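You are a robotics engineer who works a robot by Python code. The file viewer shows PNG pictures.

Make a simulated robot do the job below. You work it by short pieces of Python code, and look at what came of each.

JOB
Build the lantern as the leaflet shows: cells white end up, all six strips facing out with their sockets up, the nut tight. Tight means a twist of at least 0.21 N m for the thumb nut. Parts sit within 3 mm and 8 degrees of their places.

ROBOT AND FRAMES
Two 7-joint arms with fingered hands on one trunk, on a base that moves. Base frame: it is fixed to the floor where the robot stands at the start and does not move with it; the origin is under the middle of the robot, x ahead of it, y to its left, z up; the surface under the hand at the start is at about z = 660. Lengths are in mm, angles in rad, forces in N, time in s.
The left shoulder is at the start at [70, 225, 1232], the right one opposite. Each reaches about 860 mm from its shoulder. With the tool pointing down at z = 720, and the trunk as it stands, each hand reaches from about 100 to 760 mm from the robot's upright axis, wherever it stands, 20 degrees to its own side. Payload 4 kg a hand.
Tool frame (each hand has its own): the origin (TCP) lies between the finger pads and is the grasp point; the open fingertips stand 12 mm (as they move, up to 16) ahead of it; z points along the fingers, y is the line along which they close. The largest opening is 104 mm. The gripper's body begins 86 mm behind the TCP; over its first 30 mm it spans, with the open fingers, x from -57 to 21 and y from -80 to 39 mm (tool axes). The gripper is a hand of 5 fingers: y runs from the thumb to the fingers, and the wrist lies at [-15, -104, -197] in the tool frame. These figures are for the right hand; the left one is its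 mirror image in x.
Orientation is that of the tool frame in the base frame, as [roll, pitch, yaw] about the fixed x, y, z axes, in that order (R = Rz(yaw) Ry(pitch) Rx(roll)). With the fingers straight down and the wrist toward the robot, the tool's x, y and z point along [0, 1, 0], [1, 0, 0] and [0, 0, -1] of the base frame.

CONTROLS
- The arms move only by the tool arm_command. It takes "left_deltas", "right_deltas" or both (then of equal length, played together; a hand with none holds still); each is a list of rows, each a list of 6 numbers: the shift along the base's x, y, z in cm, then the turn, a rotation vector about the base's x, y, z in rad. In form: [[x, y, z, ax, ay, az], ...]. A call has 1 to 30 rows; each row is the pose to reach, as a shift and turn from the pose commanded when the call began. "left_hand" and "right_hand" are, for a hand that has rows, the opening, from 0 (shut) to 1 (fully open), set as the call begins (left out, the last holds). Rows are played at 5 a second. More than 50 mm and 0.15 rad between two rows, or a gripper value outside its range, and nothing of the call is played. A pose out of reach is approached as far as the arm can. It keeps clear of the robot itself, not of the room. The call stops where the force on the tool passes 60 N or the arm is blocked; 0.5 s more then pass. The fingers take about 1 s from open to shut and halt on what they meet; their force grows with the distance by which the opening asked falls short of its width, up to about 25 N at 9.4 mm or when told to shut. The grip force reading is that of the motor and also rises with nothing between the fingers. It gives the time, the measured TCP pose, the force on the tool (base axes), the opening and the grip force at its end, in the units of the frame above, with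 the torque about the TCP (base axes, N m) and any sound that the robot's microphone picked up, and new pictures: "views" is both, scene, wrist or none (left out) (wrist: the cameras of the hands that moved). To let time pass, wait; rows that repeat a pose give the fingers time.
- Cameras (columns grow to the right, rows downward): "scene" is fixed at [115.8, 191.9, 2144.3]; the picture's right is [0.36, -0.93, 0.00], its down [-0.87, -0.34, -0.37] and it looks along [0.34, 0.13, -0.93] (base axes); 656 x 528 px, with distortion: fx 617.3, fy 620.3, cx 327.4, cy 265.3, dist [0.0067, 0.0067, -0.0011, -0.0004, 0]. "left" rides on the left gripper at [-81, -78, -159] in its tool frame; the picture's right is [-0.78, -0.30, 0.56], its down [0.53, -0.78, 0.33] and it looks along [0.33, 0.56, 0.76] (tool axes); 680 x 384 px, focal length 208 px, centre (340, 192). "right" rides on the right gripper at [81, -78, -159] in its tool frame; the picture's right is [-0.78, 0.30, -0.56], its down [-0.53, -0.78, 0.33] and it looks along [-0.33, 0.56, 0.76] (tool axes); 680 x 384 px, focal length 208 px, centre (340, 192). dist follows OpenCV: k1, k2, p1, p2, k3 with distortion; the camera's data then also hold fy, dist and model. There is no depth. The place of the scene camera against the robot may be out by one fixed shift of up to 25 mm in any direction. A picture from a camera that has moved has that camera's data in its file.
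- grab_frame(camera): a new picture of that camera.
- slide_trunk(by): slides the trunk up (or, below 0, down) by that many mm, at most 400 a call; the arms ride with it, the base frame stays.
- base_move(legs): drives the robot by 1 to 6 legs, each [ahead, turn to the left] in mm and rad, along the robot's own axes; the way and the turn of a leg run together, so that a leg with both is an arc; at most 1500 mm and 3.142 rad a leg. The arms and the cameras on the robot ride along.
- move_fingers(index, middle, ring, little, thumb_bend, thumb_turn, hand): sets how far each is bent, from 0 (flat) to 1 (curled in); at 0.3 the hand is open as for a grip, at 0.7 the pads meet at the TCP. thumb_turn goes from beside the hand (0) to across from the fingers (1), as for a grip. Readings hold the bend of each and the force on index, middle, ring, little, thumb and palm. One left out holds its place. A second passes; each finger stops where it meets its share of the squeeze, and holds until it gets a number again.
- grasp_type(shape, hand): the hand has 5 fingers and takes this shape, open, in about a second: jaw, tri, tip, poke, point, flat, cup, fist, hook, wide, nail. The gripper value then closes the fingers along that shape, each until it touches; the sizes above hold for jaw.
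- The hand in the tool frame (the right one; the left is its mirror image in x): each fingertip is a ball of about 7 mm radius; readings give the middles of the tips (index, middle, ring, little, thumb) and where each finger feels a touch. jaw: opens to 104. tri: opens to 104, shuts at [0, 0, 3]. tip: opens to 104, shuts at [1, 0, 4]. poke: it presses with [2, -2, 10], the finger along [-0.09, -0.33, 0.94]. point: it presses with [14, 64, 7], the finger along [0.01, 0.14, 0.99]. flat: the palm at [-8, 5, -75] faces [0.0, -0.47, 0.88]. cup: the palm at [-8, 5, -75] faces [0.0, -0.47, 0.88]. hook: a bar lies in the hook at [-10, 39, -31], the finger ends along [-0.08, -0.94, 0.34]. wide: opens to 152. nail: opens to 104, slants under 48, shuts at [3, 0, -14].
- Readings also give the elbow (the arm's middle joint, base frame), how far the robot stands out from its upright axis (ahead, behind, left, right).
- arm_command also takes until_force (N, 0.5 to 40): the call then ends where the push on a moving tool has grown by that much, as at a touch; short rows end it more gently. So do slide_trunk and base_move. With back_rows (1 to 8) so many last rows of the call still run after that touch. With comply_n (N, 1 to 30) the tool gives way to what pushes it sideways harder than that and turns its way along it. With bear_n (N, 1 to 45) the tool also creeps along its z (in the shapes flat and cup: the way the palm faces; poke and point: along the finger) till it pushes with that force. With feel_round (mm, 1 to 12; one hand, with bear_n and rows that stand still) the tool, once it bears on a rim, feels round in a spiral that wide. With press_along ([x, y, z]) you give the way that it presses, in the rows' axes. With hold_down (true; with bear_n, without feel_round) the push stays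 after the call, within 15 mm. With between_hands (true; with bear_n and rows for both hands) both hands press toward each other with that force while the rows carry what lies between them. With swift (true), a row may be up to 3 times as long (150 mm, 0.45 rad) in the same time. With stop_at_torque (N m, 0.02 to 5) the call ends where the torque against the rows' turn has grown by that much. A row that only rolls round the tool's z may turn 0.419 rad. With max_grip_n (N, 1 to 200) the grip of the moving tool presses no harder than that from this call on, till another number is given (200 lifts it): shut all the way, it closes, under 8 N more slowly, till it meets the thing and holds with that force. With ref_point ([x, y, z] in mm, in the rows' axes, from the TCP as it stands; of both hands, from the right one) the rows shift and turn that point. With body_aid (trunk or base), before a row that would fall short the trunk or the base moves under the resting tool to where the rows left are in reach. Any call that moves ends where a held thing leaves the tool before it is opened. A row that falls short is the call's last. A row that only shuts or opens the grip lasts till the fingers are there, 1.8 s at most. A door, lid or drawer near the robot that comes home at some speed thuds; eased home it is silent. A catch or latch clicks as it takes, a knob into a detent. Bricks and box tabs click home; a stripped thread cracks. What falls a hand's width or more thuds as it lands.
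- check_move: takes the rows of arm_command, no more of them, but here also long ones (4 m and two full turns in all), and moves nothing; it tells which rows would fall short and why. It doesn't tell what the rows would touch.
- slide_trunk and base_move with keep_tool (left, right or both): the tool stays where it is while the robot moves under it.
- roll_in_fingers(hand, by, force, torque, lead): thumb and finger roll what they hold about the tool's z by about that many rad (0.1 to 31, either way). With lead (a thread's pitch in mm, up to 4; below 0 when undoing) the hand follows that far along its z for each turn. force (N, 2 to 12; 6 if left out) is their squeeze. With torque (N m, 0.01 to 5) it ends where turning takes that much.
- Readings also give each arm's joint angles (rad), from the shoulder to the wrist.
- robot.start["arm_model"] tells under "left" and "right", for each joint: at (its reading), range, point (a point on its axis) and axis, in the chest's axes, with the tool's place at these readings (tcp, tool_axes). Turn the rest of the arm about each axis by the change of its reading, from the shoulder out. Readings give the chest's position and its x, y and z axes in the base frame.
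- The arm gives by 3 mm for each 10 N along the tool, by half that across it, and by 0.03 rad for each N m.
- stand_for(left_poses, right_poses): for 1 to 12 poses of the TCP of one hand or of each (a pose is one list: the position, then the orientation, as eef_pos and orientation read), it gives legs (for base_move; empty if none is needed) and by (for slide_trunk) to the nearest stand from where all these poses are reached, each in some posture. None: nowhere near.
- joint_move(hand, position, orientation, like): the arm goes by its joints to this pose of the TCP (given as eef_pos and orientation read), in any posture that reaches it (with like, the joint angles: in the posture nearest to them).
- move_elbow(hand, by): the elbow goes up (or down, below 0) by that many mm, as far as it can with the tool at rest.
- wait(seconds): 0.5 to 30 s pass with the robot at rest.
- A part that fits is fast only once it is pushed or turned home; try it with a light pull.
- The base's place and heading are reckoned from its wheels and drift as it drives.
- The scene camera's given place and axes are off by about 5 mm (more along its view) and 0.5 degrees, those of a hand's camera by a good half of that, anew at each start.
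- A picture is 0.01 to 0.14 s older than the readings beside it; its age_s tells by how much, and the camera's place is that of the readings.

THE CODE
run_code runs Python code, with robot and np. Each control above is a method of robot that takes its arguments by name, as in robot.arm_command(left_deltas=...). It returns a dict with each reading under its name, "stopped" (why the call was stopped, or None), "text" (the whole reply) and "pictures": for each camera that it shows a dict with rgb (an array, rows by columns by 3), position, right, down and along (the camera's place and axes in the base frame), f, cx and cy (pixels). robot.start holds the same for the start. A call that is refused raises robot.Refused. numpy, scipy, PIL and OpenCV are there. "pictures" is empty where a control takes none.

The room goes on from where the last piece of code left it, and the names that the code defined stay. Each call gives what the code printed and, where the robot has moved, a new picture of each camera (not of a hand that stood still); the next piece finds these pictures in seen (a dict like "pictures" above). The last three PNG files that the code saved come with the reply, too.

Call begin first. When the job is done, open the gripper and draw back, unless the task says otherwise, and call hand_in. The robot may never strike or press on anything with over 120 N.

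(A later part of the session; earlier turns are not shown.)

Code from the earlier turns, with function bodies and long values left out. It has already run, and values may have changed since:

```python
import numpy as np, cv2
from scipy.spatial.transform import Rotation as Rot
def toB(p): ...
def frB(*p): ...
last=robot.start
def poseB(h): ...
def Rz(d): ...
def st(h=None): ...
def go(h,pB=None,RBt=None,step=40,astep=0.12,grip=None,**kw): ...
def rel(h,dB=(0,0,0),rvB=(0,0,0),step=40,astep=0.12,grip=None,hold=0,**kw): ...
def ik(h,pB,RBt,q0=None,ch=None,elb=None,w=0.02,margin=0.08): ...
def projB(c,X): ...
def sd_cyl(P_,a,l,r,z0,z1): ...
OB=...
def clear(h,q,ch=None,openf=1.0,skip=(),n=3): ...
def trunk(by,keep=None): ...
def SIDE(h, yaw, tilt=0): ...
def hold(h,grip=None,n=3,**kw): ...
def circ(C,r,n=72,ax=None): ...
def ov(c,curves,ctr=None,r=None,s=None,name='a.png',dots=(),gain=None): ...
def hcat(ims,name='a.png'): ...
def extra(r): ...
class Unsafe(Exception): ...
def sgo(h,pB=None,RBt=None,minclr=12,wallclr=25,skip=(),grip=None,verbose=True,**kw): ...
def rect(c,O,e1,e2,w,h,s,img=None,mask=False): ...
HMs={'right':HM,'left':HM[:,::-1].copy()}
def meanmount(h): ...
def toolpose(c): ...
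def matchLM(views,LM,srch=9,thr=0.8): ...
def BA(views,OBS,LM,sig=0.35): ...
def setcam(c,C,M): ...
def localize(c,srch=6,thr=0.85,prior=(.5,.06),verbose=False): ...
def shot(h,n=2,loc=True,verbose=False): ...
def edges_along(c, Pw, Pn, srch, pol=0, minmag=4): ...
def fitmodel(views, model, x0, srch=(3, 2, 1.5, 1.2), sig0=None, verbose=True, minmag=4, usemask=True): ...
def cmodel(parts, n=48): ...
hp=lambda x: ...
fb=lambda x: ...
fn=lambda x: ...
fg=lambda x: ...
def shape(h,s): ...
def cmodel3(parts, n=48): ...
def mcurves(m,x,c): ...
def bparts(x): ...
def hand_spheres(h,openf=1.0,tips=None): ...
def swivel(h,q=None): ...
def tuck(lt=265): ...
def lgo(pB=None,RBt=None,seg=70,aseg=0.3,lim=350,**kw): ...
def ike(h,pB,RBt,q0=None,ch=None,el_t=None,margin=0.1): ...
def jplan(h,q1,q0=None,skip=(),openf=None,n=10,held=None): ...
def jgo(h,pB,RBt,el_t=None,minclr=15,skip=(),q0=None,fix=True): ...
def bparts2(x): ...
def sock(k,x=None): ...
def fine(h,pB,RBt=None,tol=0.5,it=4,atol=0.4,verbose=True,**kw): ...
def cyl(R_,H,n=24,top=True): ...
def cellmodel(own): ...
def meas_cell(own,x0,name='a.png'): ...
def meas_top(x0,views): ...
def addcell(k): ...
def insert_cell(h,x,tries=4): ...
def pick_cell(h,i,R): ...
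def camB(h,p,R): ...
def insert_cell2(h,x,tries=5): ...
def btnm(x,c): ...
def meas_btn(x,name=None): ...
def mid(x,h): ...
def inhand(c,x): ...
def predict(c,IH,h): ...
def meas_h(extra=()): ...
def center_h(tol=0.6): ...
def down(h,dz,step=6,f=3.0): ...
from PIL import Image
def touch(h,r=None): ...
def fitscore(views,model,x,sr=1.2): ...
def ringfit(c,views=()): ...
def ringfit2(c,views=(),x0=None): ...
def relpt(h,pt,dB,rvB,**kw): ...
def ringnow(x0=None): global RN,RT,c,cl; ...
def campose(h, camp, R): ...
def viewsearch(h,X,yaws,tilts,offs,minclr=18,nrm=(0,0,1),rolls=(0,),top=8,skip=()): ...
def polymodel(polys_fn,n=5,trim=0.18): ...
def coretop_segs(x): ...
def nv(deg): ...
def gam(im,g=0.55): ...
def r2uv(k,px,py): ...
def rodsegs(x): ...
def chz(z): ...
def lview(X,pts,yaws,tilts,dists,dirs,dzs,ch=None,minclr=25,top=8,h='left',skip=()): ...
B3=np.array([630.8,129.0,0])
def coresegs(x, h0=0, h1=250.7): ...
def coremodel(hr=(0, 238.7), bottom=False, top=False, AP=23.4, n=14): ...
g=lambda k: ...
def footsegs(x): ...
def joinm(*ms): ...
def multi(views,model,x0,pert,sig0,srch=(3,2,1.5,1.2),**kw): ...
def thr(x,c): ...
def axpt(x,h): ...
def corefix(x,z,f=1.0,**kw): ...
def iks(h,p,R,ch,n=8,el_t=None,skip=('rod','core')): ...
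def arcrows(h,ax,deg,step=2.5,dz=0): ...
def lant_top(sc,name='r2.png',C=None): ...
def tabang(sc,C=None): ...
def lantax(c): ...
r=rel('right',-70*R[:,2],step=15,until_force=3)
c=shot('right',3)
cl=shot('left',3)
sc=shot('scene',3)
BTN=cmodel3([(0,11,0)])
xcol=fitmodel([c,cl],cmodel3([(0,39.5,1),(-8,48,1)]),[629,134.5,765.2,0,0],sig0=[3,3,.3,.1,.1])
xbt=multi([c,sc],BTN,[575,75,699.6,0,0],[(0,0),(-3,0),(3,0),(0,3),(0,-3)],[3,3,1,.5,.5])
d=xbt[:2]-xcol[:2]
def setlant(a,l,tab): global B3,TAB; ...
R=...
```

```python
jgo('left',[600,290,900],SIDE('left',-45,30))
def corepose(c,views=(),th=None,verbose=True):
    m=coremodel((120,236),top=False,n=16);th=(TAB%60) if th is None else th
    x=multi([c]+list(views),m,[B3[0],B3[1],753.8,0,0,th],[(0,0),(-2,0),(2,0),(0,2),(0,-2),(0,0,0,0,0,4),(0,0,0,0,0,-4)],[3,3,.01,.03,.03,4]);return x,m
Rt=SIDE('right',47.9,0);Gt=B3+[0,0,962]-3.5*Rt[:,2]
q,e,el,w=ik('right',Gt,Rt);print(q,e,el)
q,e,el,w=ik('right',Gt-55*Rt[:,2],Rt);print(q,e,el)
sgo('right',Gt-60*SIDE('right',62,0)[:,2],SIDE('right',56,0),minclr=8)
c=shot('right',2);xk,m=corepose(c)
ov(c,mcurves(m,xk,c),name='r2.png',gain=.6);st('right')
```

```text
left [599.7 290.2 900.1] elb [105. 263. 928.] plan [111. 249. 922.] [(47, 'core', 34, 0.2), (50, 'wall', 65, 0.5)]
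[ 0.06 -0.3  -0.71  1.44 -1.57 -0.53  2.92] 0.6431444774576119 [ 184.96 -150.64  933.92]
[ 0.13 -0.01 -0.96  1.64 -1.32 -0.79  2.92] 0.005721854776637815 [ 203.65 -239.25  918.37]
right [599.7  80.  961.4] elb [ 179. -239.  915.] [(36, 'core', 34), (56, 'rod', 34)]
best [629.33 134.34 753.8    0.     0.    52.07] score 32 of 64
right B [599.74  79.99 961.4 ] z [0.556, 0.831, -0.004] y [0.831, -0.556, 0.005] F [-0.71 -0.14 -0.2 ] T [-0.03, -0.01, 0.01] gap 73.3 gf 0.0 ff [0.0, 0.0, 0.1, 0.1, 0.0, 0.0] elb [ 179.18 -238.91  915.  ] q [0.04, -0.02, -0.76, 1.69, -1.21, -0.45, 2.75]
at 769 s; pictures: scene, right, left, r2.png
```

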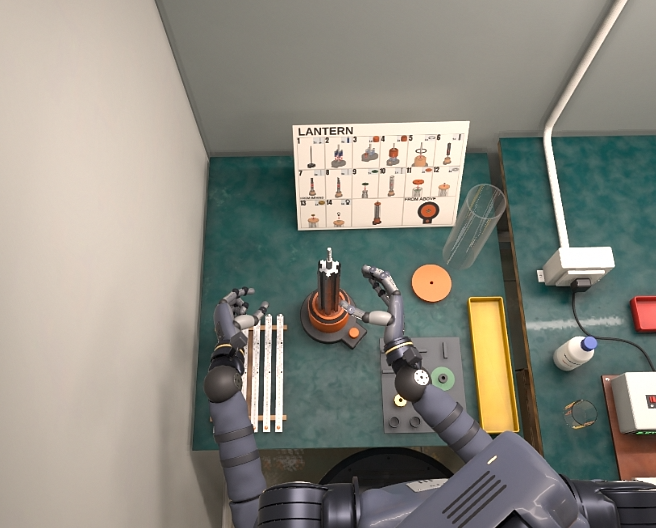

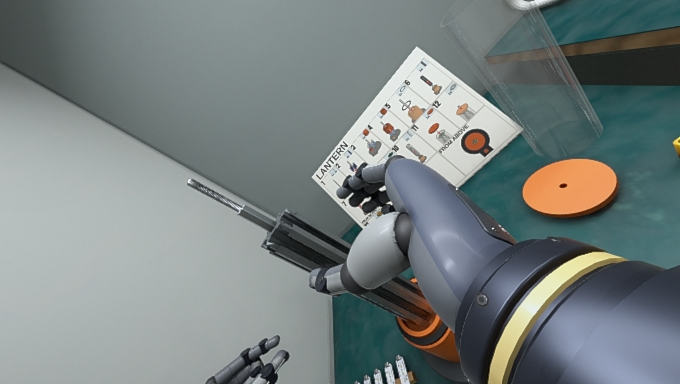

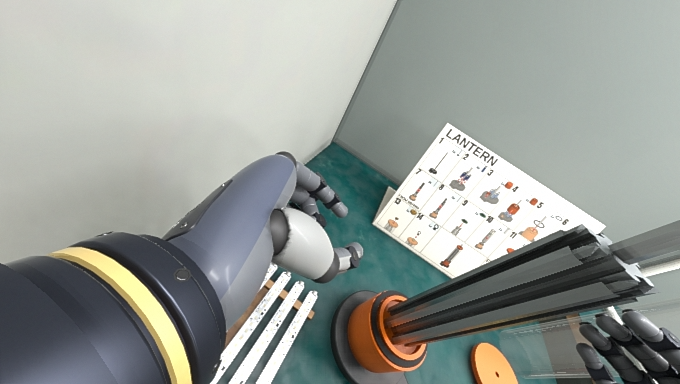

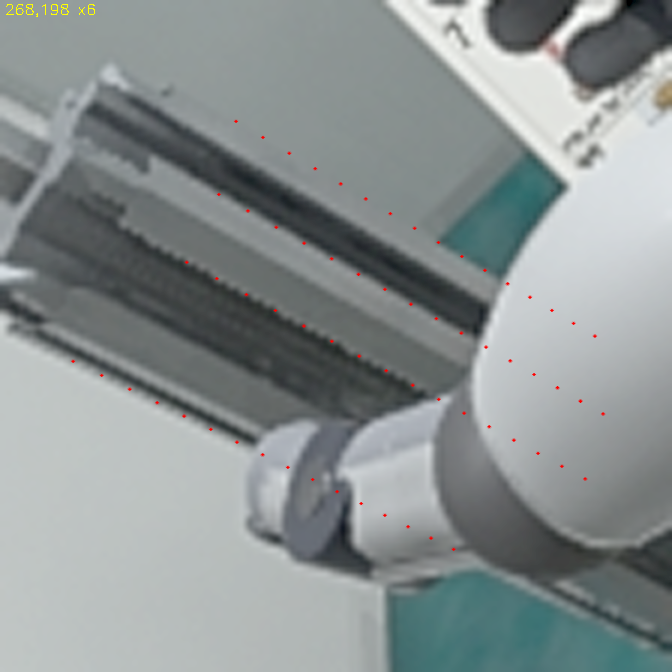

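```python
def lantscene():
    global sc
    sc=shot('scene',1)
    x=fitmodel([sc],cmodel3([(0,71,0)]),[B3[0],B3[1],678,0,0],sig0=[6,6,.01,.01,.01],srch=(4,3,2),verbose=False)
    t=tabang(sc,np.r_[x[:2],0]);return x[:2],(None if t is None else round(t[0],1))
def gripcore(yaw,z=962):
    R=SIDE('right',yaw,0);G=B3+[0,0,z]-3.5*R[:,2]
    hold('right',0.68,n=1)
    r=go('right',G-45*R[:,2],R,step=20,astep=0.1,until_force=4)
    if r['stopped']:raise Unsafe('stop')
    c=shot('right',1);r=rel('right',G-c['tool'][0],step=8,until_force=3,hold=1)
    if r['stopped']:raise Unsafe('stop')
    c=fine('right',G,None,tol=0.8,it=1)
    r=hold('right',0.0,n=6,max_grip_n=200);touch('right');st('right')
def stroke(deg,L=17,dstep=6,cor=12):
    done=0;z0=poseB('right')[0][2];F=np.zeros(3);T=0;rise=0
    while done<deg-0.1:
        d=min(dstep if done>0 else 4,deg-done);p,R=poseB('right');ax=p+R@[0,-1.0,3.5]
        dz=np.clip((L+F[2])/3.0,-1.0,2.0) if (T>0.25 or F[2]>-6 or L+F[2]<0) else 0
        if rise>22:dz=min(dz,0)
        rise+=dz;ff=-cor*np.radians(d)*nv(TAB+done+90)*(done>8)
        lat=np.r_[np.clip(F[:2]*0.5,-1.5,1.5),0]
        r=relpt('right',ax,lat+ff+[0,0,dz],np.radians([0,0,d]),astep=0.035,hold=2);done+=d
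        F=toB(r['right_mean force']) if 'right_mean force' in r else toB(r['right_ft_force']);T=-r['right_wrist_torque'][2]
        print(done,F.round(1),'T',np.round(r['right_wrist_torque'],2),'gap',r['right_finger_gap'],'ax',ax.round(1))
        if r['stopped'] or 'out of reach' in r['text'] or T>1.15 or np.hypot(*F[:2])>7:print('abort');break
    return done
print(lantscene())
gripcore(53)
d=stroke(34);print(lantscene());touch('right');lant_top(sc)
```

```text
(array([630.37, 135.59]), np.float64(228.3))
 fine [-1.05  0.48  1.14] [0. 0. 0.] 45
 fine [ 0.82  0.61 -1.45] [0. 0. 0.] 45
['right_touch: [[7.3, 22.3, -1.4], [-11.8, 22.0, 8.2], [-27.8, 22.0, -2.2], [-41.9, 21.9, -9.3], [0.6, -25.7, -1.6]]'] gap 33.9 ff [14.3, 12.5, 3.9, 2.3, 25.2, 0.0] tips [7.0, 23.0, 3.8] [-0.3, -26.6, 3.2]
right B [628.48 131.64 962.1 ] z [0.607, 0.795, -0.005] y [0.795, -0.607, 0.003] F [ 2.16 -0.78  0.5 ] T [-0.19, -0.16, -0.1] gap 33.9 gf 24.9 ff [14.3, 12.5, 3.9, 2.3, 25.2, 0.0] elb [ 254.49 -224.41  932.6 ] q [0.3, -0.06, -1.01, 1.47, -1.23, -0.75, 2.97]
4 [ 2.6  2.  -4.1] T [-0.02  0.02 -0.7 ] gap 29.0 ax [629.8 135.  962.1]
10 [-1.8 -1.4 -7.2] T [-0.09  0.   -0.61] gap 28.2 ax [630.2 135.3 964.4]
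16 [ -0.6  -0.  -13.3] T [-0.21  0.04 -0.75] gap 28.2 ax [629.2 135.  963.6]
22 [ -0.3   0.6 -15.4] T [-0.11 -0.01 -0.63] gap 27.8 ax [628.9 135.  965.3]
28 [ -0.4  -0.6 -16.2] T [-0.11 -0.08 -0.67] gap 27.8 ax [627.7 137.5 966.8]
34 [ -1.2  -0.  -15.9] T [ 0.06 -0.2  -0.31] gap 27.5 ax [627.3 137.8 967.3]
(array([625.11, 137.25]), np.float64(258.0))
['right_touch: [[4.5, 20.6, 8.0], [-15.4, 20.7, 10.0], [-28.2, 21.6, -1.8], [-41.4, 21.2, -10.7], [-0.8, -25.5, 0.5]]'] gap 27.5 ff [13.9, 13.7, 2.5, 1.6, 31.1, 0.0] tips [5.0, 20.2, 3.9] [-0.7, -24.8, 2.7]
at 783 s; pictures: scene, right, r2.png
```

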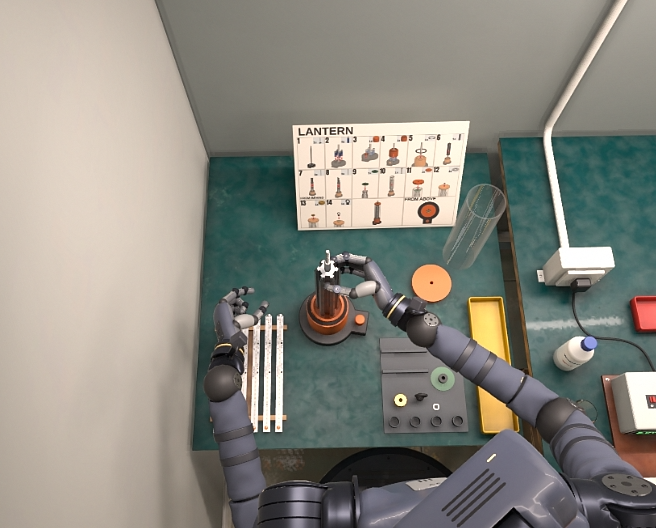

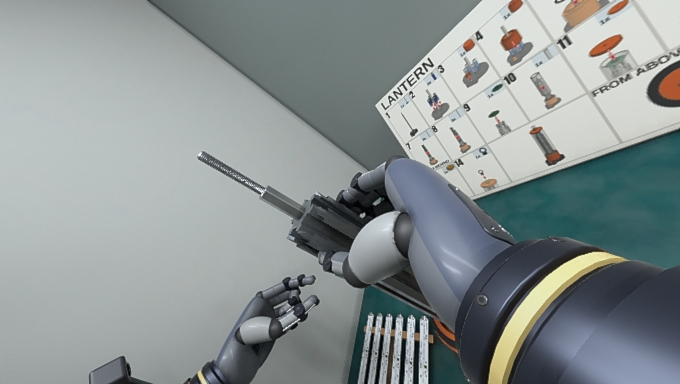

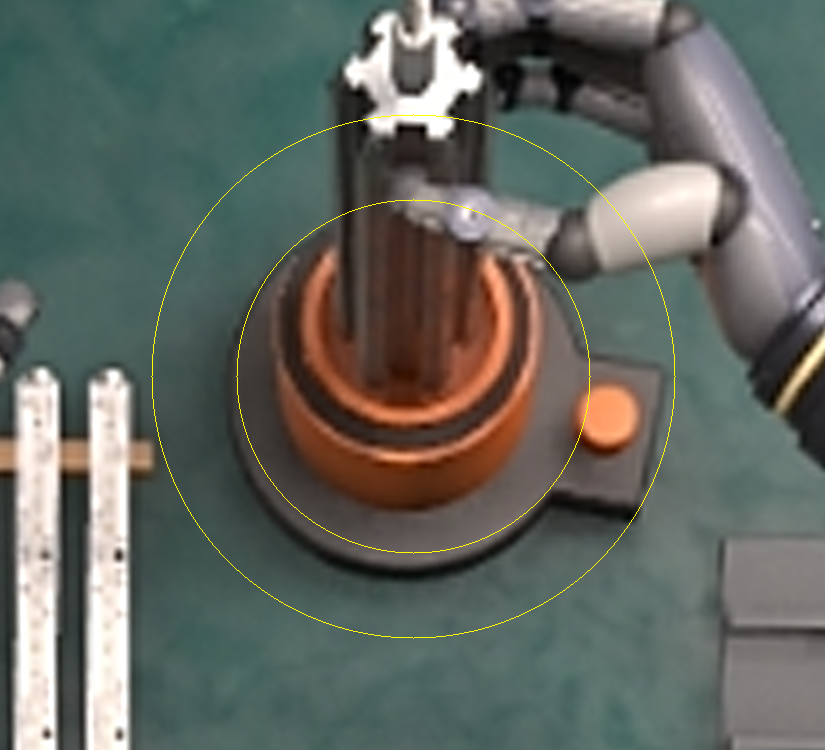

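```python
def stroke(deg,L=17,dstep=6,cor=10,first=True,drift=(0,0)):
    done=0;F=toB(last['right_ft_force']);T=-last['right_wrist_torque'][2];rise=0
    while done<deg-0.1:
        d=min(dstep if (done>0 or not first) else 4,deg-done);p,R=poseB('right');ax=p+R@[0,-1.0,3.5]
        dz=np.clip((L+F[2])/3.0,-1.0,2.0) if (T>0.25 or F[2]>-6 or L+F[2]<0) else 0
        if rise>22:dz=min(dz,0)
        rise+=dz;ff=-cor*np.radians(d)*nv(TAB+done+90)*(done>3 or not first)+np.r_[drift,0]
        lat=np.r_[np.clip(F[:2]*0.5,-1.5,1.5),0]
        r=relpt('right',ax,lat+ff+[0,0,dz],np.radians([0,0,d]),astep=0.035,hold=2);done+=d
        F=toB(r['right_mean force']) if 'right_mean force' in r else toB(r['right_ft_force']);T=-r['right_wrist_torque'][2]
        print(done,F.round(1),'T',np.round(r['right_wrist_torque'],2),'gap',r['right_finger_gap'],'ax',ax.round(1))
        if r['stopped'] or 'out of reach' in r['text'] or T>1.15 or np.hypot(*F[:2])>7:print('abort');break
    return done
def letgo():
    for k in range(6):
        F=toB(last['right_mean force']);T=-last['right_wrist_torque'][2]
        if F[2]>-3 and T<0.25:break
        p,R=poseB('right');ax=p+R@[0,-1.0,3.5]
        r=relpt('right',ax,np.r_[np.clip(F[:2]*0.5,-1.5,1.5),np.clip(F[2]/3.5,-3,0)],np.radians([0,0,-np.clip(T*4,0,3)]),hold=2)
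        print(' ease',toB(r['right_mean force']).round(1),r['right_wrist_torque'])
    r=hold('right',0.68,n=5)
    for l_ in r['text'].split('\n'):
        if 'sound' in l_ or 'heard' in l_ or 'thud' in l_:print(l_)
    C,t=lantscene();print(C,t);setlant(C[0]-1,C[1]-1,t if t is not None else TAB)
setlant(624.1,136.2,258)
d=stroke(37,first=False);print(lantscene());TAB+=d;letgo();lant_top(sc);st('right')
```

```text
6 [  0.7  -0.3 -14.9] T [ 0.01 -0.2  -0.63] gap 27.6 ax [625.8 138.5 967.7]
12 [  1.   -0.6 -15.3] T [-0.11 -0.09 -0.55] gap 27.6 ax [622.8 137.7 967.9]
18 [ -0.8   0.5 -15.4] T [-0.11 -0.08 -0.6 ] gap 27.6 ax [622.4 137.3 969.4]
24 [  0.5  -0.8 -14.5] T [ 0.03 -0.1  -0.64] gap 27.5 ax [620.7 138.2 969.9]
30 [ -0.5   0.6 -14.8] T [ 0.03 -0.17 -0.48] gap 27.6 ax [620.4 137.  970.4]
36 [  1.   -0.7 -16.5] T [ 0.05 -0.19 -0.45] gap 27.6 ax [618.8 136.7 970.7]
37 [  0.7  -0.6 -16.7] T [ 0.07 -0.16 -0.49] gap 27.6 ax [620.4 136.7 970.4]
(array([619.05, 136.09]), np.float64(294.5))
 ease [  2.1   1.4 -12.4] [0.13, -0.14, -0.2]
 ease [ 1.1 -0.9 -2.8] [0.29, -0.21, -0.09]
[618.83 135.7 ] 294.9
right B [619.97 134.6  968.8 ] z [-0.517, 0.856, 0.003] y [0.856, 0.517, -0.004] F [ 0.04  0.09 -0.7 ] T [-0.01, 0.02, 0.02] gap 69.6 gf 0.0 ff [0.0, 0.1, 0.0, 0.1, 0.1, 0.0] elb [ 416.24 -288.05 1051.7 ] q [0.93, 0.14, -1.36, 0.94, -0.24, 0.72, 2.7]
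at 795 s; pictures: scene, right, r2.png
```

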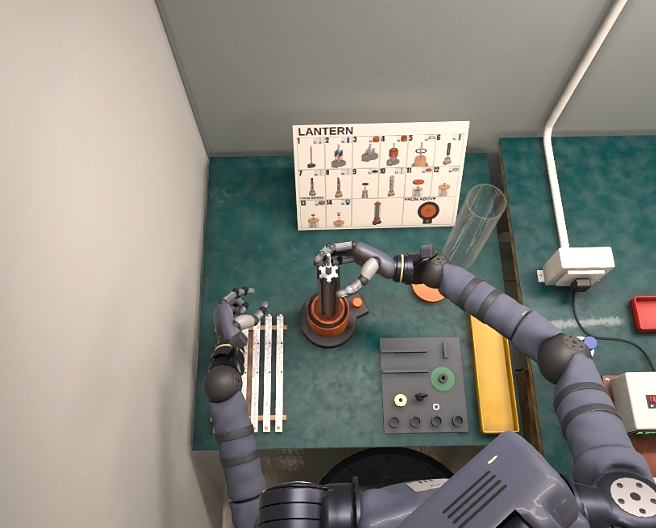

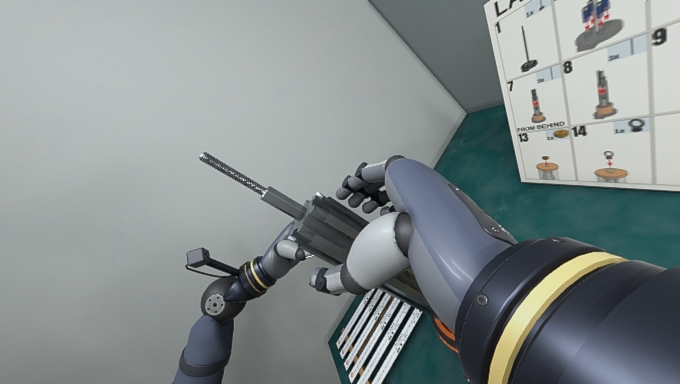

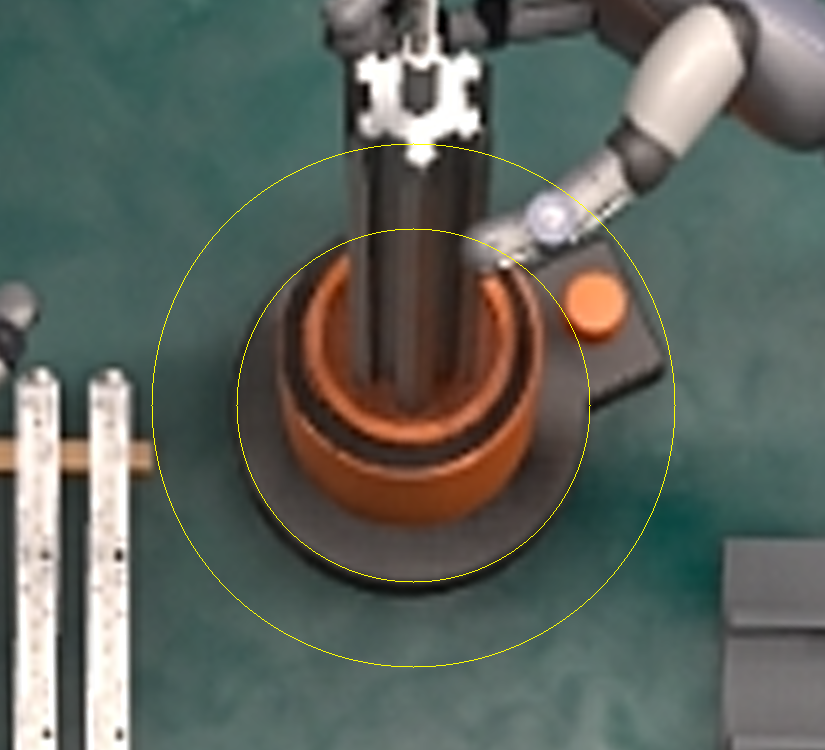

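```python
p,R=poseB('right')
r=rel('right',-65*R[:,2],step=15,until_force=3);print(r['stopped'])
sgo('right',[600,20,930],SIDE('right',85,25),minclr=10)
def viewsearch2(h,X,Rs,offs,minclr=18,nrm=(0,0,1),rad=25,top=8,skip=()):
    out=[];X=np.array(X,float)
    for key,R in Rs:
        for o in offs:
            pt=campose(h,X+o,R);cam=camB(h,pt,R);uv=projB(cam,X)
            if (frB(X)-cam['position'])@cam['along']<20:continue
            uvs=projB(cam,circ(X,rad,12,ax=None if tuple(nrm)==(0,0,1) else np.array(nrm)))
            if uvs.min()<5 or uvs[:,0].max()>675 or uvs[:,1].max()>379:continue
            uvs=uvs.astype(int)
            if HMs[h][uvs[:,1],uvs[:,0]].min()==0:continue
            S=hand_spheres(h,.2);W=S[:,:3]@R.T+pt
            if min((f(W)-S[:,3]).min() for k,f in OB.items() if k not in skip)<minclr:continue
            e1=np.cross(nrm,[.3,.5,.1]);e1/=np.linalg.norm(e1);e2=np.cross(nrm,e1)
            sv=np.linalg.svd(np.stack([projB(cam,X+e1)-uv,projB(cam,X+e2)-uv]))[1]
            out.append((sv[1],key,R,np.array(o),pt,uv))
    out.sort(key=lambda t:-t[0]);res=[]
    for s,key,R,o,pt,uv in out[:120]:
        q,e,el=ike(h,pt,R);cl_=clear(h,q,openf=.2,skip=skip)
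        if e<1 and cl_[0][0]>=minclr:
            print(round(s,2),key,o,pt.round(),uv.round(),cl_[:2],q);res.append((pt,R))
            if len(res)>=top:break
    return res
Rs=[((y,t,ro),SIDE('left',y,t)@Rz(ro)) for y in(-40,-20,0) for t in(0,20,40) for ro in(0,30,60)]
offs=[(da,dl,dz) for da in(-80,-40,0) for dl in(-30,0,30) for dz in(70,100,130)]
res=viewsearch2('left',[610,295,672],Rs,offs,rad=35)
```

```text
None
right [602.8  18.9 929.2] elb [ 363. -435. 1062.] [(82, 'core', 6), (103, 'rod', 6)]
at 800 s; pictures: scene, right
```

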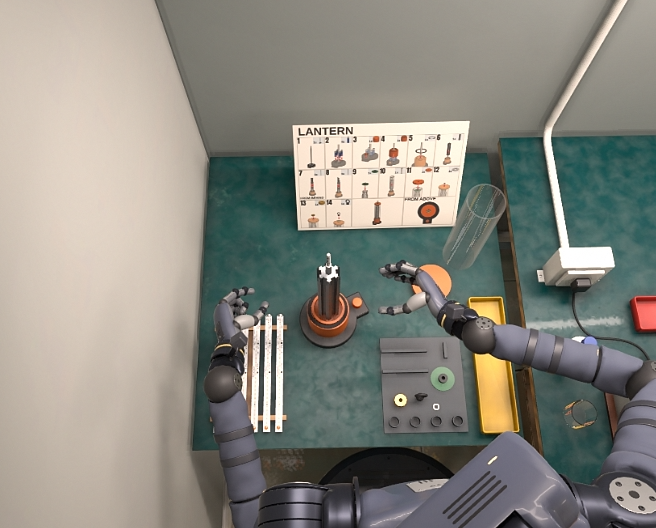

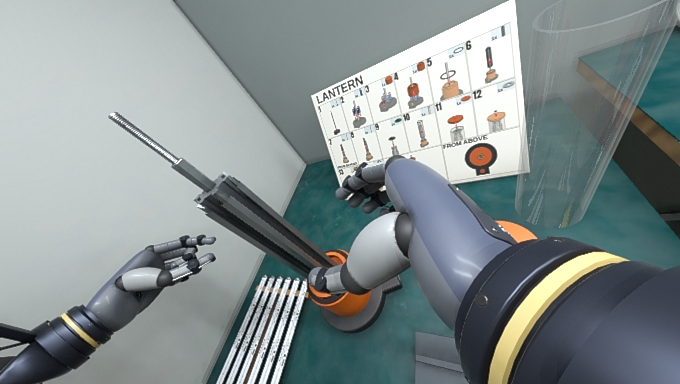

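```python
Rs=[((y,t,ro),SIDE('left',y,t)@Rz(ro)) for y in(-40,-20,0) for t in(10,25,40) for ro in(-30,0,30)]
offs=[(da,dl,dz) for da in(-120,-80,-40,0) for dl in(-30,0,30) for dz in(110,135,160)]
res=viewsearch2('left',[610,280,672],Rs,offs,rad=30,minclr=15)
```

```text
1.34 (-20, 40, 30) [-80 -30 160] [666. 316. 706.] [349. 323.] [(23, 'strips', 34), (29, 'table', 34)] [0.03 0.17 0.12 1.12 0.51 0.12 0.45]
1.33 (-40, 40, 30) [-80 -30 160] [680. 266. 706.] [308. 323.] [(28, 'strips', 33), (29, 'table', 34)] [ 0.13  0.16  0.22  1.    1.94 -0.4  -1.18]
1.2 (-40, 25, 30) [-120    0  160] [662. 277. 738.] [313. 328.] [(37, 'strips', 44), (55, 'table', 44)] [ 0.09  0.19  0.24  0.94 -0.74  0.63  1.68]
1.13 (-20, 25, 30) [-120  -30  160] [653. 306. 738.] [329. 330.] [(37, 'strips', 44), (55, 'table', 44)] [-0.02  0.18  0.08  1.09  0.29  0.41  0.83]
at 800 s; pictures: none, as the robot has not moved
```

```python
def track(h,poses,q0,ch=None,skip=(),el_t=None,n=4,openf=.2):
    q=q0;p0,R0=poses[0]
    q,e,el=ike(h,p0,R0,q0=q,ch=ch,el_t=el_t);print('  ',p0.round(),q,round(e,1),el.round(),clear(h,q,ch,openf,skip,n=2))
    for p1,R1 in poses[1:]:
        rv=Rot.from_matrix(R1@R0.T).as_rotvec();em=0;w=(999,)
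        for s in np.linspace(0,1,n+1)[1:]:
            q,e,el=ike(h,p0+(p1-p0)*s,Rot.from_rotvec(rv*s).as_matrix()@R0,q0=q,ch=ch,el_t=el_t);em=max(em,e);w=min(w,clear(h,q,ch,openf,skip,n=1)[0])
        print('  ',p1.round(),q,round(em,1),el.round(),w);p0,R0=p1,R1
    return q
FL=Rz(180)
A_=lambda *a:np.array(a,float)
for nm,fl,l0 in(('A',np.eye(3),340),('B',FL,250),('B',FL,280)):
    R0_=SIDE('left',0,90)@fl;print(nm,l0)
    o=iks('left',A_(608,l0,674),R0_,chz(1200),n=8,skip=('strips','table'))
    for t in o[:3]:print('   sol',round(t[0],2),t[1],t[2].round(),t[3])
    if not o:continue
    for D in(148,88):
        P_=B3+19.2*nv(D)
        track('left',[(A_(608,l0,674),R0_),(A_(590,l0,800),R0_),(A_(570,l0,900),SIDE('left',0,45)@fl),(A_(560,l0,1050),SIDE('left',-15,0)@fl),(P_+45*nv(D)+[0,0,1270],SIDE('left',D+180,0)@fl),(P_+[0,0,1040],SIDE('left',D+180,0)@fl)],o[0][1],chz(1250),skip=('strips','table','rod'))
```

```text
A 340
   sol 0.22 [ 0.35  0.18 -0.11  1.2  -0.44 -1.57  1.63] [284. 246. 902.] (33, 'core', 65)
   sol 0.22 [ 0.35  0.19 -0.13  1.2  -0.42 -1.58  1.64] [284. 249. 902.] (33, 'core', 65)
   sol 0.22 [ 0.35  0.2  -0.14  1.2  -0.41 -1.58  1.64] [284. 250. 903.] (33, 'core', 65)
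   [608. 340. 674.] [ 0.39  0.2  -0.2   0.99 -0.39 -1.43  1.75] 0.0 [295. 250. 957.] [(33, 'core', 65), (66, 'lant', 45)]
   [590. 340. 800.] [ 0.3   0.19 -0.06  1.51 -0.46 -1.79  1.48] 0.0 [269. 250. 946.] (34, 'core', 65)
   [570. 340. 900.] [-0.14  0.18  0.05  2.12 -0.52 -1.3   1.86] 0.0 [127. 250. 926.] (62, 'core', 65)
   [ 560.  340. 1050.] [-0.39  0.16  0.3   2.28 -0.37 -0.45  2.17] 0.0 [ 49. 250. 942.] (55, 'wall', 35)
   [ 563.  169. 1270.] [ 0.33  0.2   0.02  2.41  0.09 -1.07  1.72] 77.1 [279. 255. 951.] (90, 'wall', 41)
   [ 602.  145. 1040.] [-0.24  0.19 -0.21  2.22 -0.72 -0.54  2.35] 55.3 [ 97. 250. 930.] (22, 'core', 18)
   [608. 340. 674.] [ 0.39  0.2  -0.2   0.99 -0.39 -1.43  1.75] 0.0 [295. 250. 957.] [(33, 'core', 65), (66, 'lant', 45)]
   [590. 340. 800.] [ 0.3   0.19 -0.06  1.51 -0.46 -1.79  1.48] 0.0 [269. 250. 946.] (34, 'core', 65)
   [570. 340. 900.] [-0.14  0.18  0.05  2.12 -0.52 -1.3   1.86] 0.0 [127. 250. 926.] (62, 'core', 65)
   [ 560.  340. 1050.] [-0.39  0.16  0.3   2.28 -0.37 -0.45  2.17] 0.0 [ 49. 250. 942.] (55, 'wall', 35)
   [ 620.  199. 1270.] [ 0.73  0.16  0.56  1.82  1.34 -1.72  0.93] 0.0 [ 383.  251. 1021.] (11, 'wall', 65)
   [ 618.  154. 1040.] [ 0.22  0.16  0.36  1.66  1.56 -1.33  0.36] 0.0 [242. 250. 937.] (22, 'core', 18)
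B 250
   sol 0.09 [ 0.54  0.17  0.32  0.88  0.58 -1.67 -1.93] [336. 251. 932.] (13, 'base', 5)
   sol 0.09 [ 0.54  0.17  0.33  0.88  0.57 -1.67 -1.93] [337. 250. 932.] (13, 'base', 5)
   sol 0.09 [ 0.54  0.17  0.31  0.88  0.59 -1.67 -1.93] [336. 251. 932.] (13, 'base', 5)
   [608. 250. 674.] [ 0.63  0.17  0.42  0.57  0.47 -1.5  -2.09] 0.0 [360. 251. 999.] [(13, 'base', 5), (20, 'lant', 2)]
   [590. 250. 800.] [ 0.46  0.17  0.31  1.25  0.65 -1.91 -1.75] 0.0 [314. 250. 968.] (21, 'lant', 2)
   [570. 250. 900.] [ 0.01  0.16  0.44  1.97  1.02 -1.55 -2.  ] 0.0 [176. 250. 926.] (50, 'core', 41)
   [ 560.  250. 1050.] [-0.02  0.15  0.65  2.03  1.67 -1.49 -2.61] 0.0 [165. 250. 925.] (9, 'wall', 65)
   [ 563.  169. 1270.] [ 0.67  0.16  0.52  2.13  1.63 -1.81 -1.9 ] 0.0 [ 369.  251. 1007.] (18, 'wall', 65)
   [ 602.  145. 1040.] [ 0.14  0.16  0.35  1.86  1.66 -1.52 -2.67] 0.0 [219. 250. 932.] (26, 'core', 5)
   [608. 250. 674.] [ 0.63  0.17  0.42  0.57  0.47 -1.5  -2.09] 0.0 [360. 251. 999.] [(13, 'base', 5), (20, 'lant', 2)]
   [590. 250. 800.] [ 0.46  0.17  0.31  1.25  0.65 -1.91 -1.75] 0.0 [314. 250. 968.] (21, 'lant', 2)
   [570. 250. 900.] [ 0.01  0.16  0.44  1.97  1.02 -1.55 -2.  ] 0.0 [176. 250. 926.] (50, 'core', 41)
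   [ 560.  250. 1050.] [-0.02  0.15  0.65  2.03  1.67 -1.49 -2.61] 0.0 [165. 250. 925.] (9, 'wall', 65)
   [ 620.  199. 1270.] [ 1.2   0.78 -0.71  1.11  2.76 -1.91 -2.73] 44.3 [ 388.  411. 1176.] (-34, 'wall', 65)
   [ 618.  154. 1040.] [ 0.77  0.62 -0.53  1.13  2.37 -1.91 -2.9 ] 61.5 [ 359.  373. 1067.] (-15, 'wall', 64)
B 280
   sol 0.18 [ 0.59  0.18  0.46  0.8   0.46 -1.7  -2.03] [350. 255. 942.] (27, 'wall', 65)
   sol 0.18 [ 0.59  0.18  0.46  0.8   0.46 -1.7  -2.03] [350. 256. 942.] (27, 'wall', 65)
   sol 0.18 [ 0.6   0.17  0.48  0.8   0.43 -1.7  -2.04] [351. 253. 943.] (27, 'wall', 65)
   [608. 280. 674.] [ 0.75  0.17  0.85  0.42  0.05 -1.49 -2.24] 0.0 [ 383.  257. 1022.] [(27, 'wall', 65), (39, 'base', 2)]
   [590. 280. 800.] [ 0.48  0.23  0.32  1.19  0.68 -1.91 -1.79] 0.0 [317. 269. 974.] (27, 'wall', 65)
   [570. 280. 900.] [ 0.06  0.15  0.53  1.92  1.04 -1.63 -2.06] 0.0 [190. 250. 927.] (27, 'wall', 65)
   [ 560.  280. 1050.] [ 0.05  0.14  0.75  1.96  1.67 -1.61 -2.62] 0.0 [186. 250. 927.] (-21, 'wall', 65)
   [ 563.  169. 1270.] [ 0.67  0.16  0.52  2.13  1.63 -1.81 -1.9 ] 0.0 [ 369.  251. 1007.] (-5, 'wall', 65)
   [ 602.  145. 1040.] [ 0.14  0.16  0.35  1.86  1.66 -1.52 -2.67] 0.0 [219. 250. 932.] (26, 'core', 5)
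   [608. 280. 674.] [ 0.75  0.17  0.85  0.42  0.05 -1.49 -2.24] 0.0 [ 383.  257. 1022.] [(27, 'wall', 65), (39, 'base', 2)]
   [590. 280. 800.] [ 0.48  0.23  0.32  1.19  0.68 -1.91 -1.79] 0.0 [317. 269. 974.] (27, 'wall', 65)
   [570. 280. 900.] [ 0.06  0.15  0.53  1.92  1.04 -1.63 -2.06] 0.0 [190. 250. 927.] (27, 'wall', 65)
   [ 560.  280. 1050.] [ 0.05  0.14  0.75  1.96  1.67 -1.61 -2.62] 0.0 [186. 250. 927.] (-21, 'wall', 65)
   [ 620.  199. 1270.] [ 1.2   0.78 -0.71  1.11  2.76 -1.91 -2.73] 44.3 [ 388.  411. 1176.] (-49, 'wall', 65)
   [ 618.  154. 1040.] [ 0.77  0.62 -0.53  1.13  2.37 -1.91 -2.9 ] 61.5 [ 359.  373. 1067.] (-15, 'wall', 64)
at 800 s; pictures: none, as the robot has not moved
```

```python
trunk(-50)
shape('left','tri');hold('left',0.2,n=4);print(last['left_fingertips'],last['left_finger_gap'])
RB_=SIDE('left',0,90)@FL
qB=np.array([0.5,0.17,0.3,1.15,0.6,-1.8,-1.8])
tp=A_(560,255,790)
q,e,el=ike('left',tp,RB_,q0=qB);print(q,e,jplan('left',q)[:3],last['left_joint angles'])
```

```text
trunk None 1195.5
[[-7.4, 16.8, 3.5], [8.5, 16.2, 3.9], [25.2, -7.3, -56.3], [36.2, -8.6, -61.9], [0.1, -17.4, 2.2]] 20.5
[ 0.35  0.35  0.14  1.48  0.98 -1.91 -1.51] 0.03640005529226507 [(38, 'lant', 6, 0.6), (44, 'core', 2, 0.7), (52, 'wall', 65, 1.0)] [-0.213, 0.209, 0.351, 1.965, 0.698, -0.726, 0.791]
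at 805 s; pictures: scene, right, left
```

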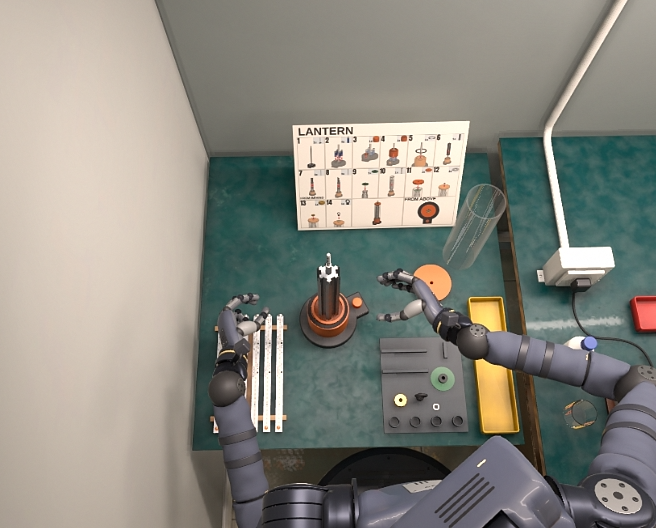

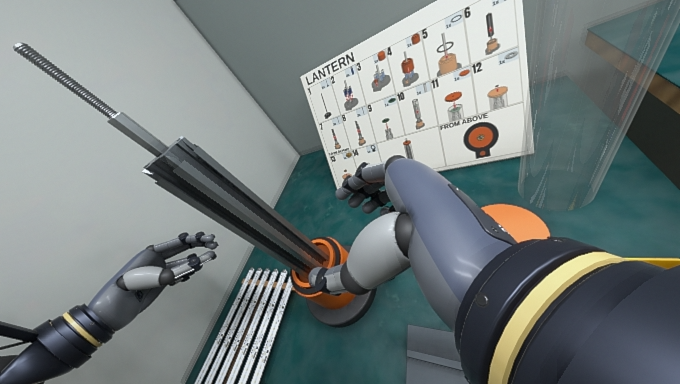

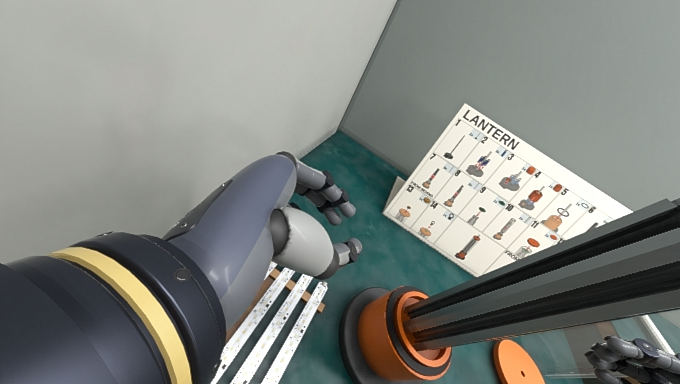

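```python
jgo('left',A_(565,255,775),RB_,q0=q);st('left')
cl=shot('left',4);print(cl['nloc'])
Image.fromarray(rect(cl,[660,430,672],[0,-1,0],[-1,0,0],210,330,3.5)).save('r2.png')
```

```text
left [564.7 255.5 775.3] elb [283. 301. 911.] plan [283. 292. 909.] [(37, 'lant', 4, 0.7), (48, 'core', 2, 0.7)]
left B [564.67 255.5  775.3 ] z [-0.001, -0.005, -1.0] y [-0.004, -1.0, 0.005] F [0.26 0.11 0.  ] T [0.01, -0.0, 0.01] gap 21.3 gf 0.1 ff [0.1, 0.1, 0.0, 0.0, 0.1, 0.0] elb [282.56 300.82 910.6 ] q [0.36, 0.33, 0.14, 1.43, 0.94, -1.89, -1.55]
0
at 808 s; pictures: scene, left, r2.png
```

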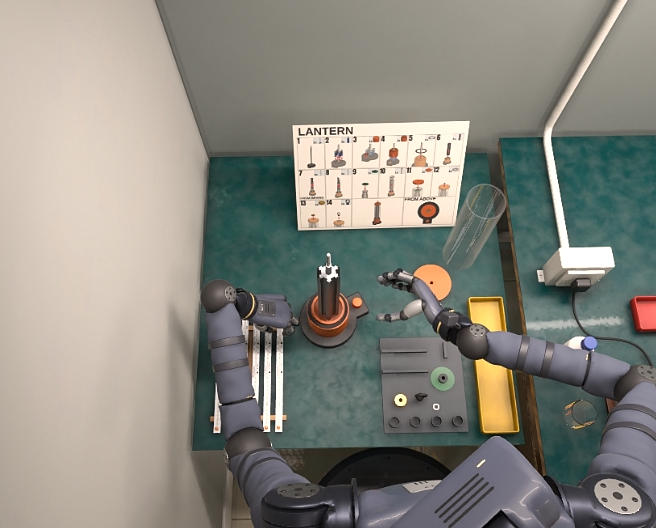

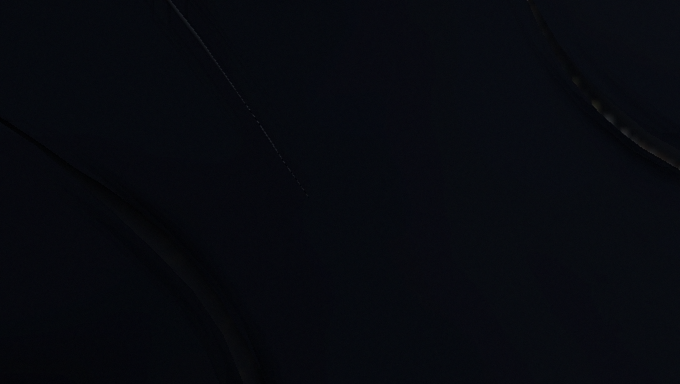

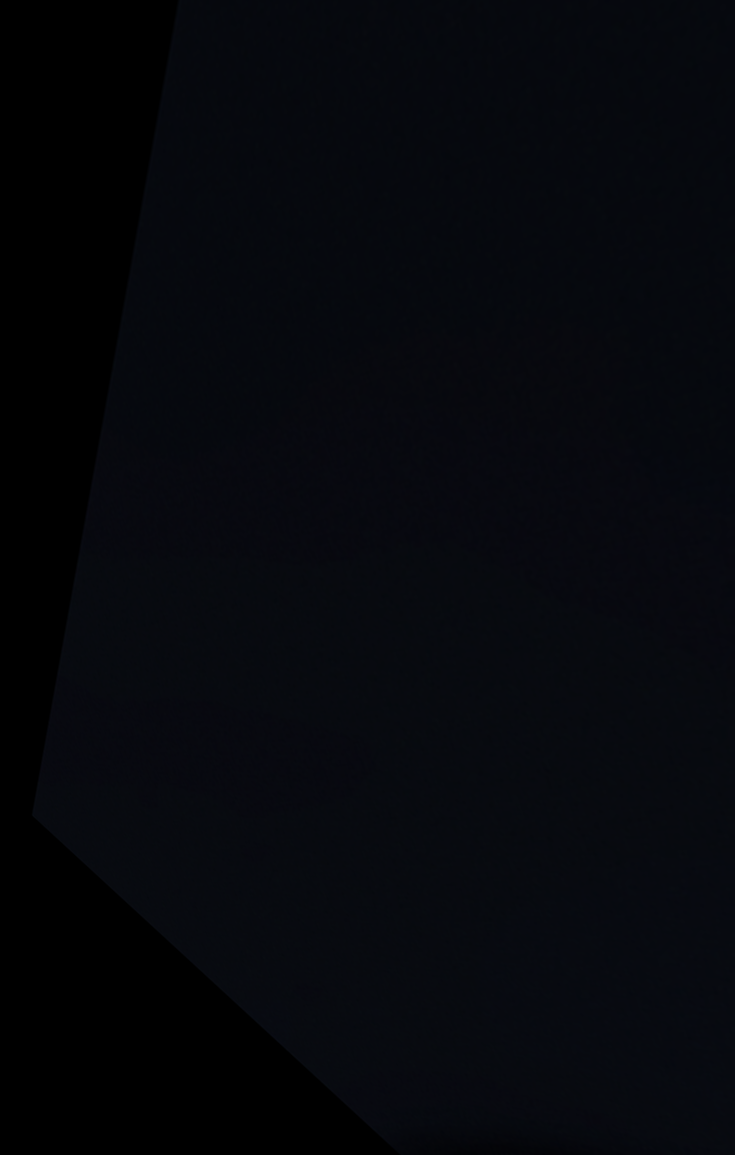

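```python
RA=SIDE('left',0,90)
jgo('left',A_(560,290,860),SIDE('left',-45,35),q0=np.array([-0.2,0.2,0.35,1.9,0.7,-0.75,0.8]))
jgo('left',A_(600,370,740),SIDE('left',0,70),q0=np.array([0.2,0.2,-0.1,1.5,-0.4,-1.4,1.6]));st('left')
cl=shot('left',4);print(cl['nloc'])
Image.fromarray(rect(cl,[660,460,672],[0,-1,0],[-1,0,0],240,330,3.5)).save('r2.png')
```

```text
left [559.7 290.6 860.9] elb [ 71. 272. 885.] plan [ 79. 250. 878.] [(39, 'lant', 4, 0.3), (48, 'core', 2, 0.3)]
left [601.  371.5 740.5] elb [208. 271. 881.] plan [212. 250. 874.] [(36, 'wall', 9, 1.0), (41, 'strips', 13, 0.8)]
left B [601.02 371.5  740.5 ] z [0.346, 0.004, -0.938] y [-0.004, 1.0, 0.002] F [ 0.22  0.02 -0.4 ] T [-0.01, -0.01, 0.0] gap 21.3 gf 0.1 ff [0.1, 0.0, 0.0, 0.0, 0.1, 0.0] elb [208.38 271.48 880.6 ] q [0.11, 0.26, -0.01, 1.66, -0.41, -1.47, 1.7]
0
at 813 s; pictures: scene, left, r2.png
```

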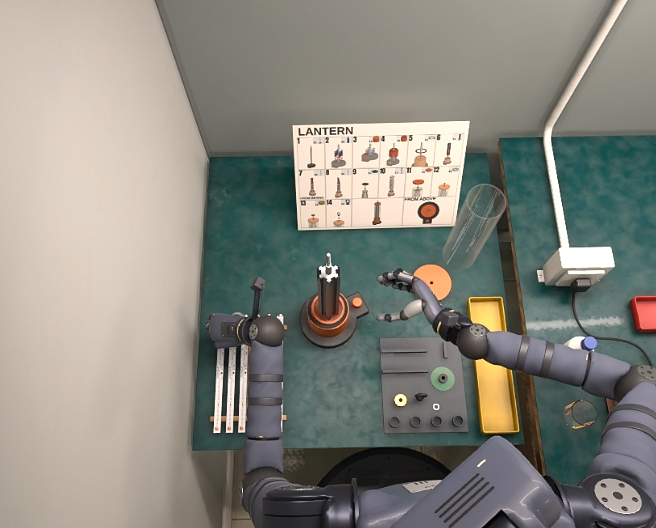

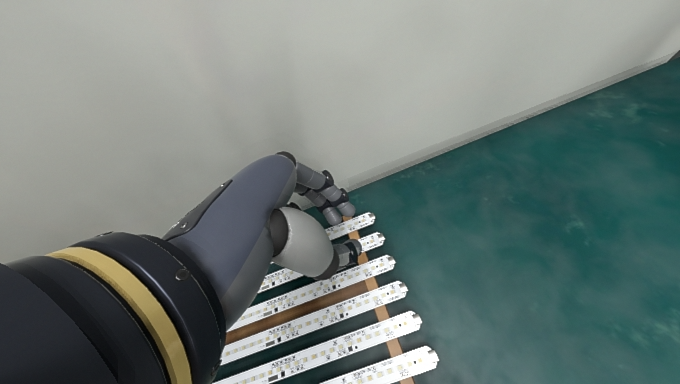

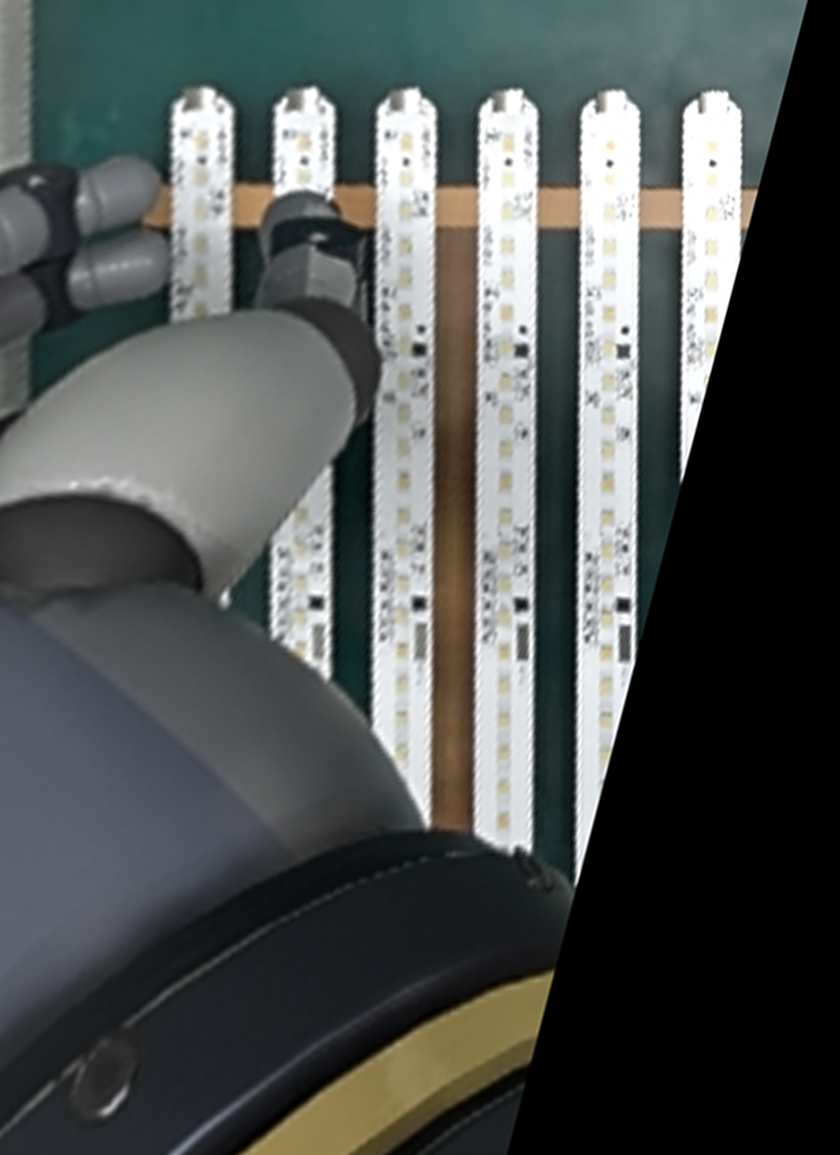

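```python
SV=[cl]
def lsafe(p,R,**kw):
    r=sgo('left',p,R,**kw)
    e=toB(last['left_elbow'])
    if e[1]>335: jgo('left',p,R,skip=kw.get('skip',()),minclr=kw.get('minclr',12))
    return r
lsafe(A_(625,355,712),SIDE('left',-10,45));SV.append(shot('left',4))
lsafe(A_(590,372,705),SIDE('left',0,88));SV.append(shot('left',4))
print([k['nloc'] for k in SV])
def racksegs(x):
    l0,sp,z,w,yaw=x[:5];S=[]
    for k in range(6):
        for s in(-1,1):
            for a0,a1 in((608,624),(520,588)):
                S.append((A_(a0,l0+k*sp+s*w/2+(a0-600)*yaw/57.3,z),A_(a1,l0+k*sp+s*w/2+(a1-600)*yaw/57.3,z)))
    return S
RK=polymodel(racksegs,n=5,trim=.05)
xs_=multi(SV,RK,[256.6,29.1,672,16.5,0],[(0,0,0),(0,0.3,-2),(0,0.6,-4)],[3,1,4,1,1])
hcat([rect(k,[650,440,xs_[2]],[0,-1,0],[-1,0,0],140,110,4.4) for k in SV],'r2.png')
```

```text
left [624.6 353.4 711.1] elb [149. 276. 876.] [(15, 'strips', 13), (33, 'table', 13)]
left [589.8 373.1 705.7] elb [259. 274. 892.] [(16, 'strips', 13), (34, 'table', 13)]
[0, 3, 0]
best [256.63  29.35 669.99  16.79  -0.37] score 225 of 120
at 817 s; pictures: scene, left, r2.png
```

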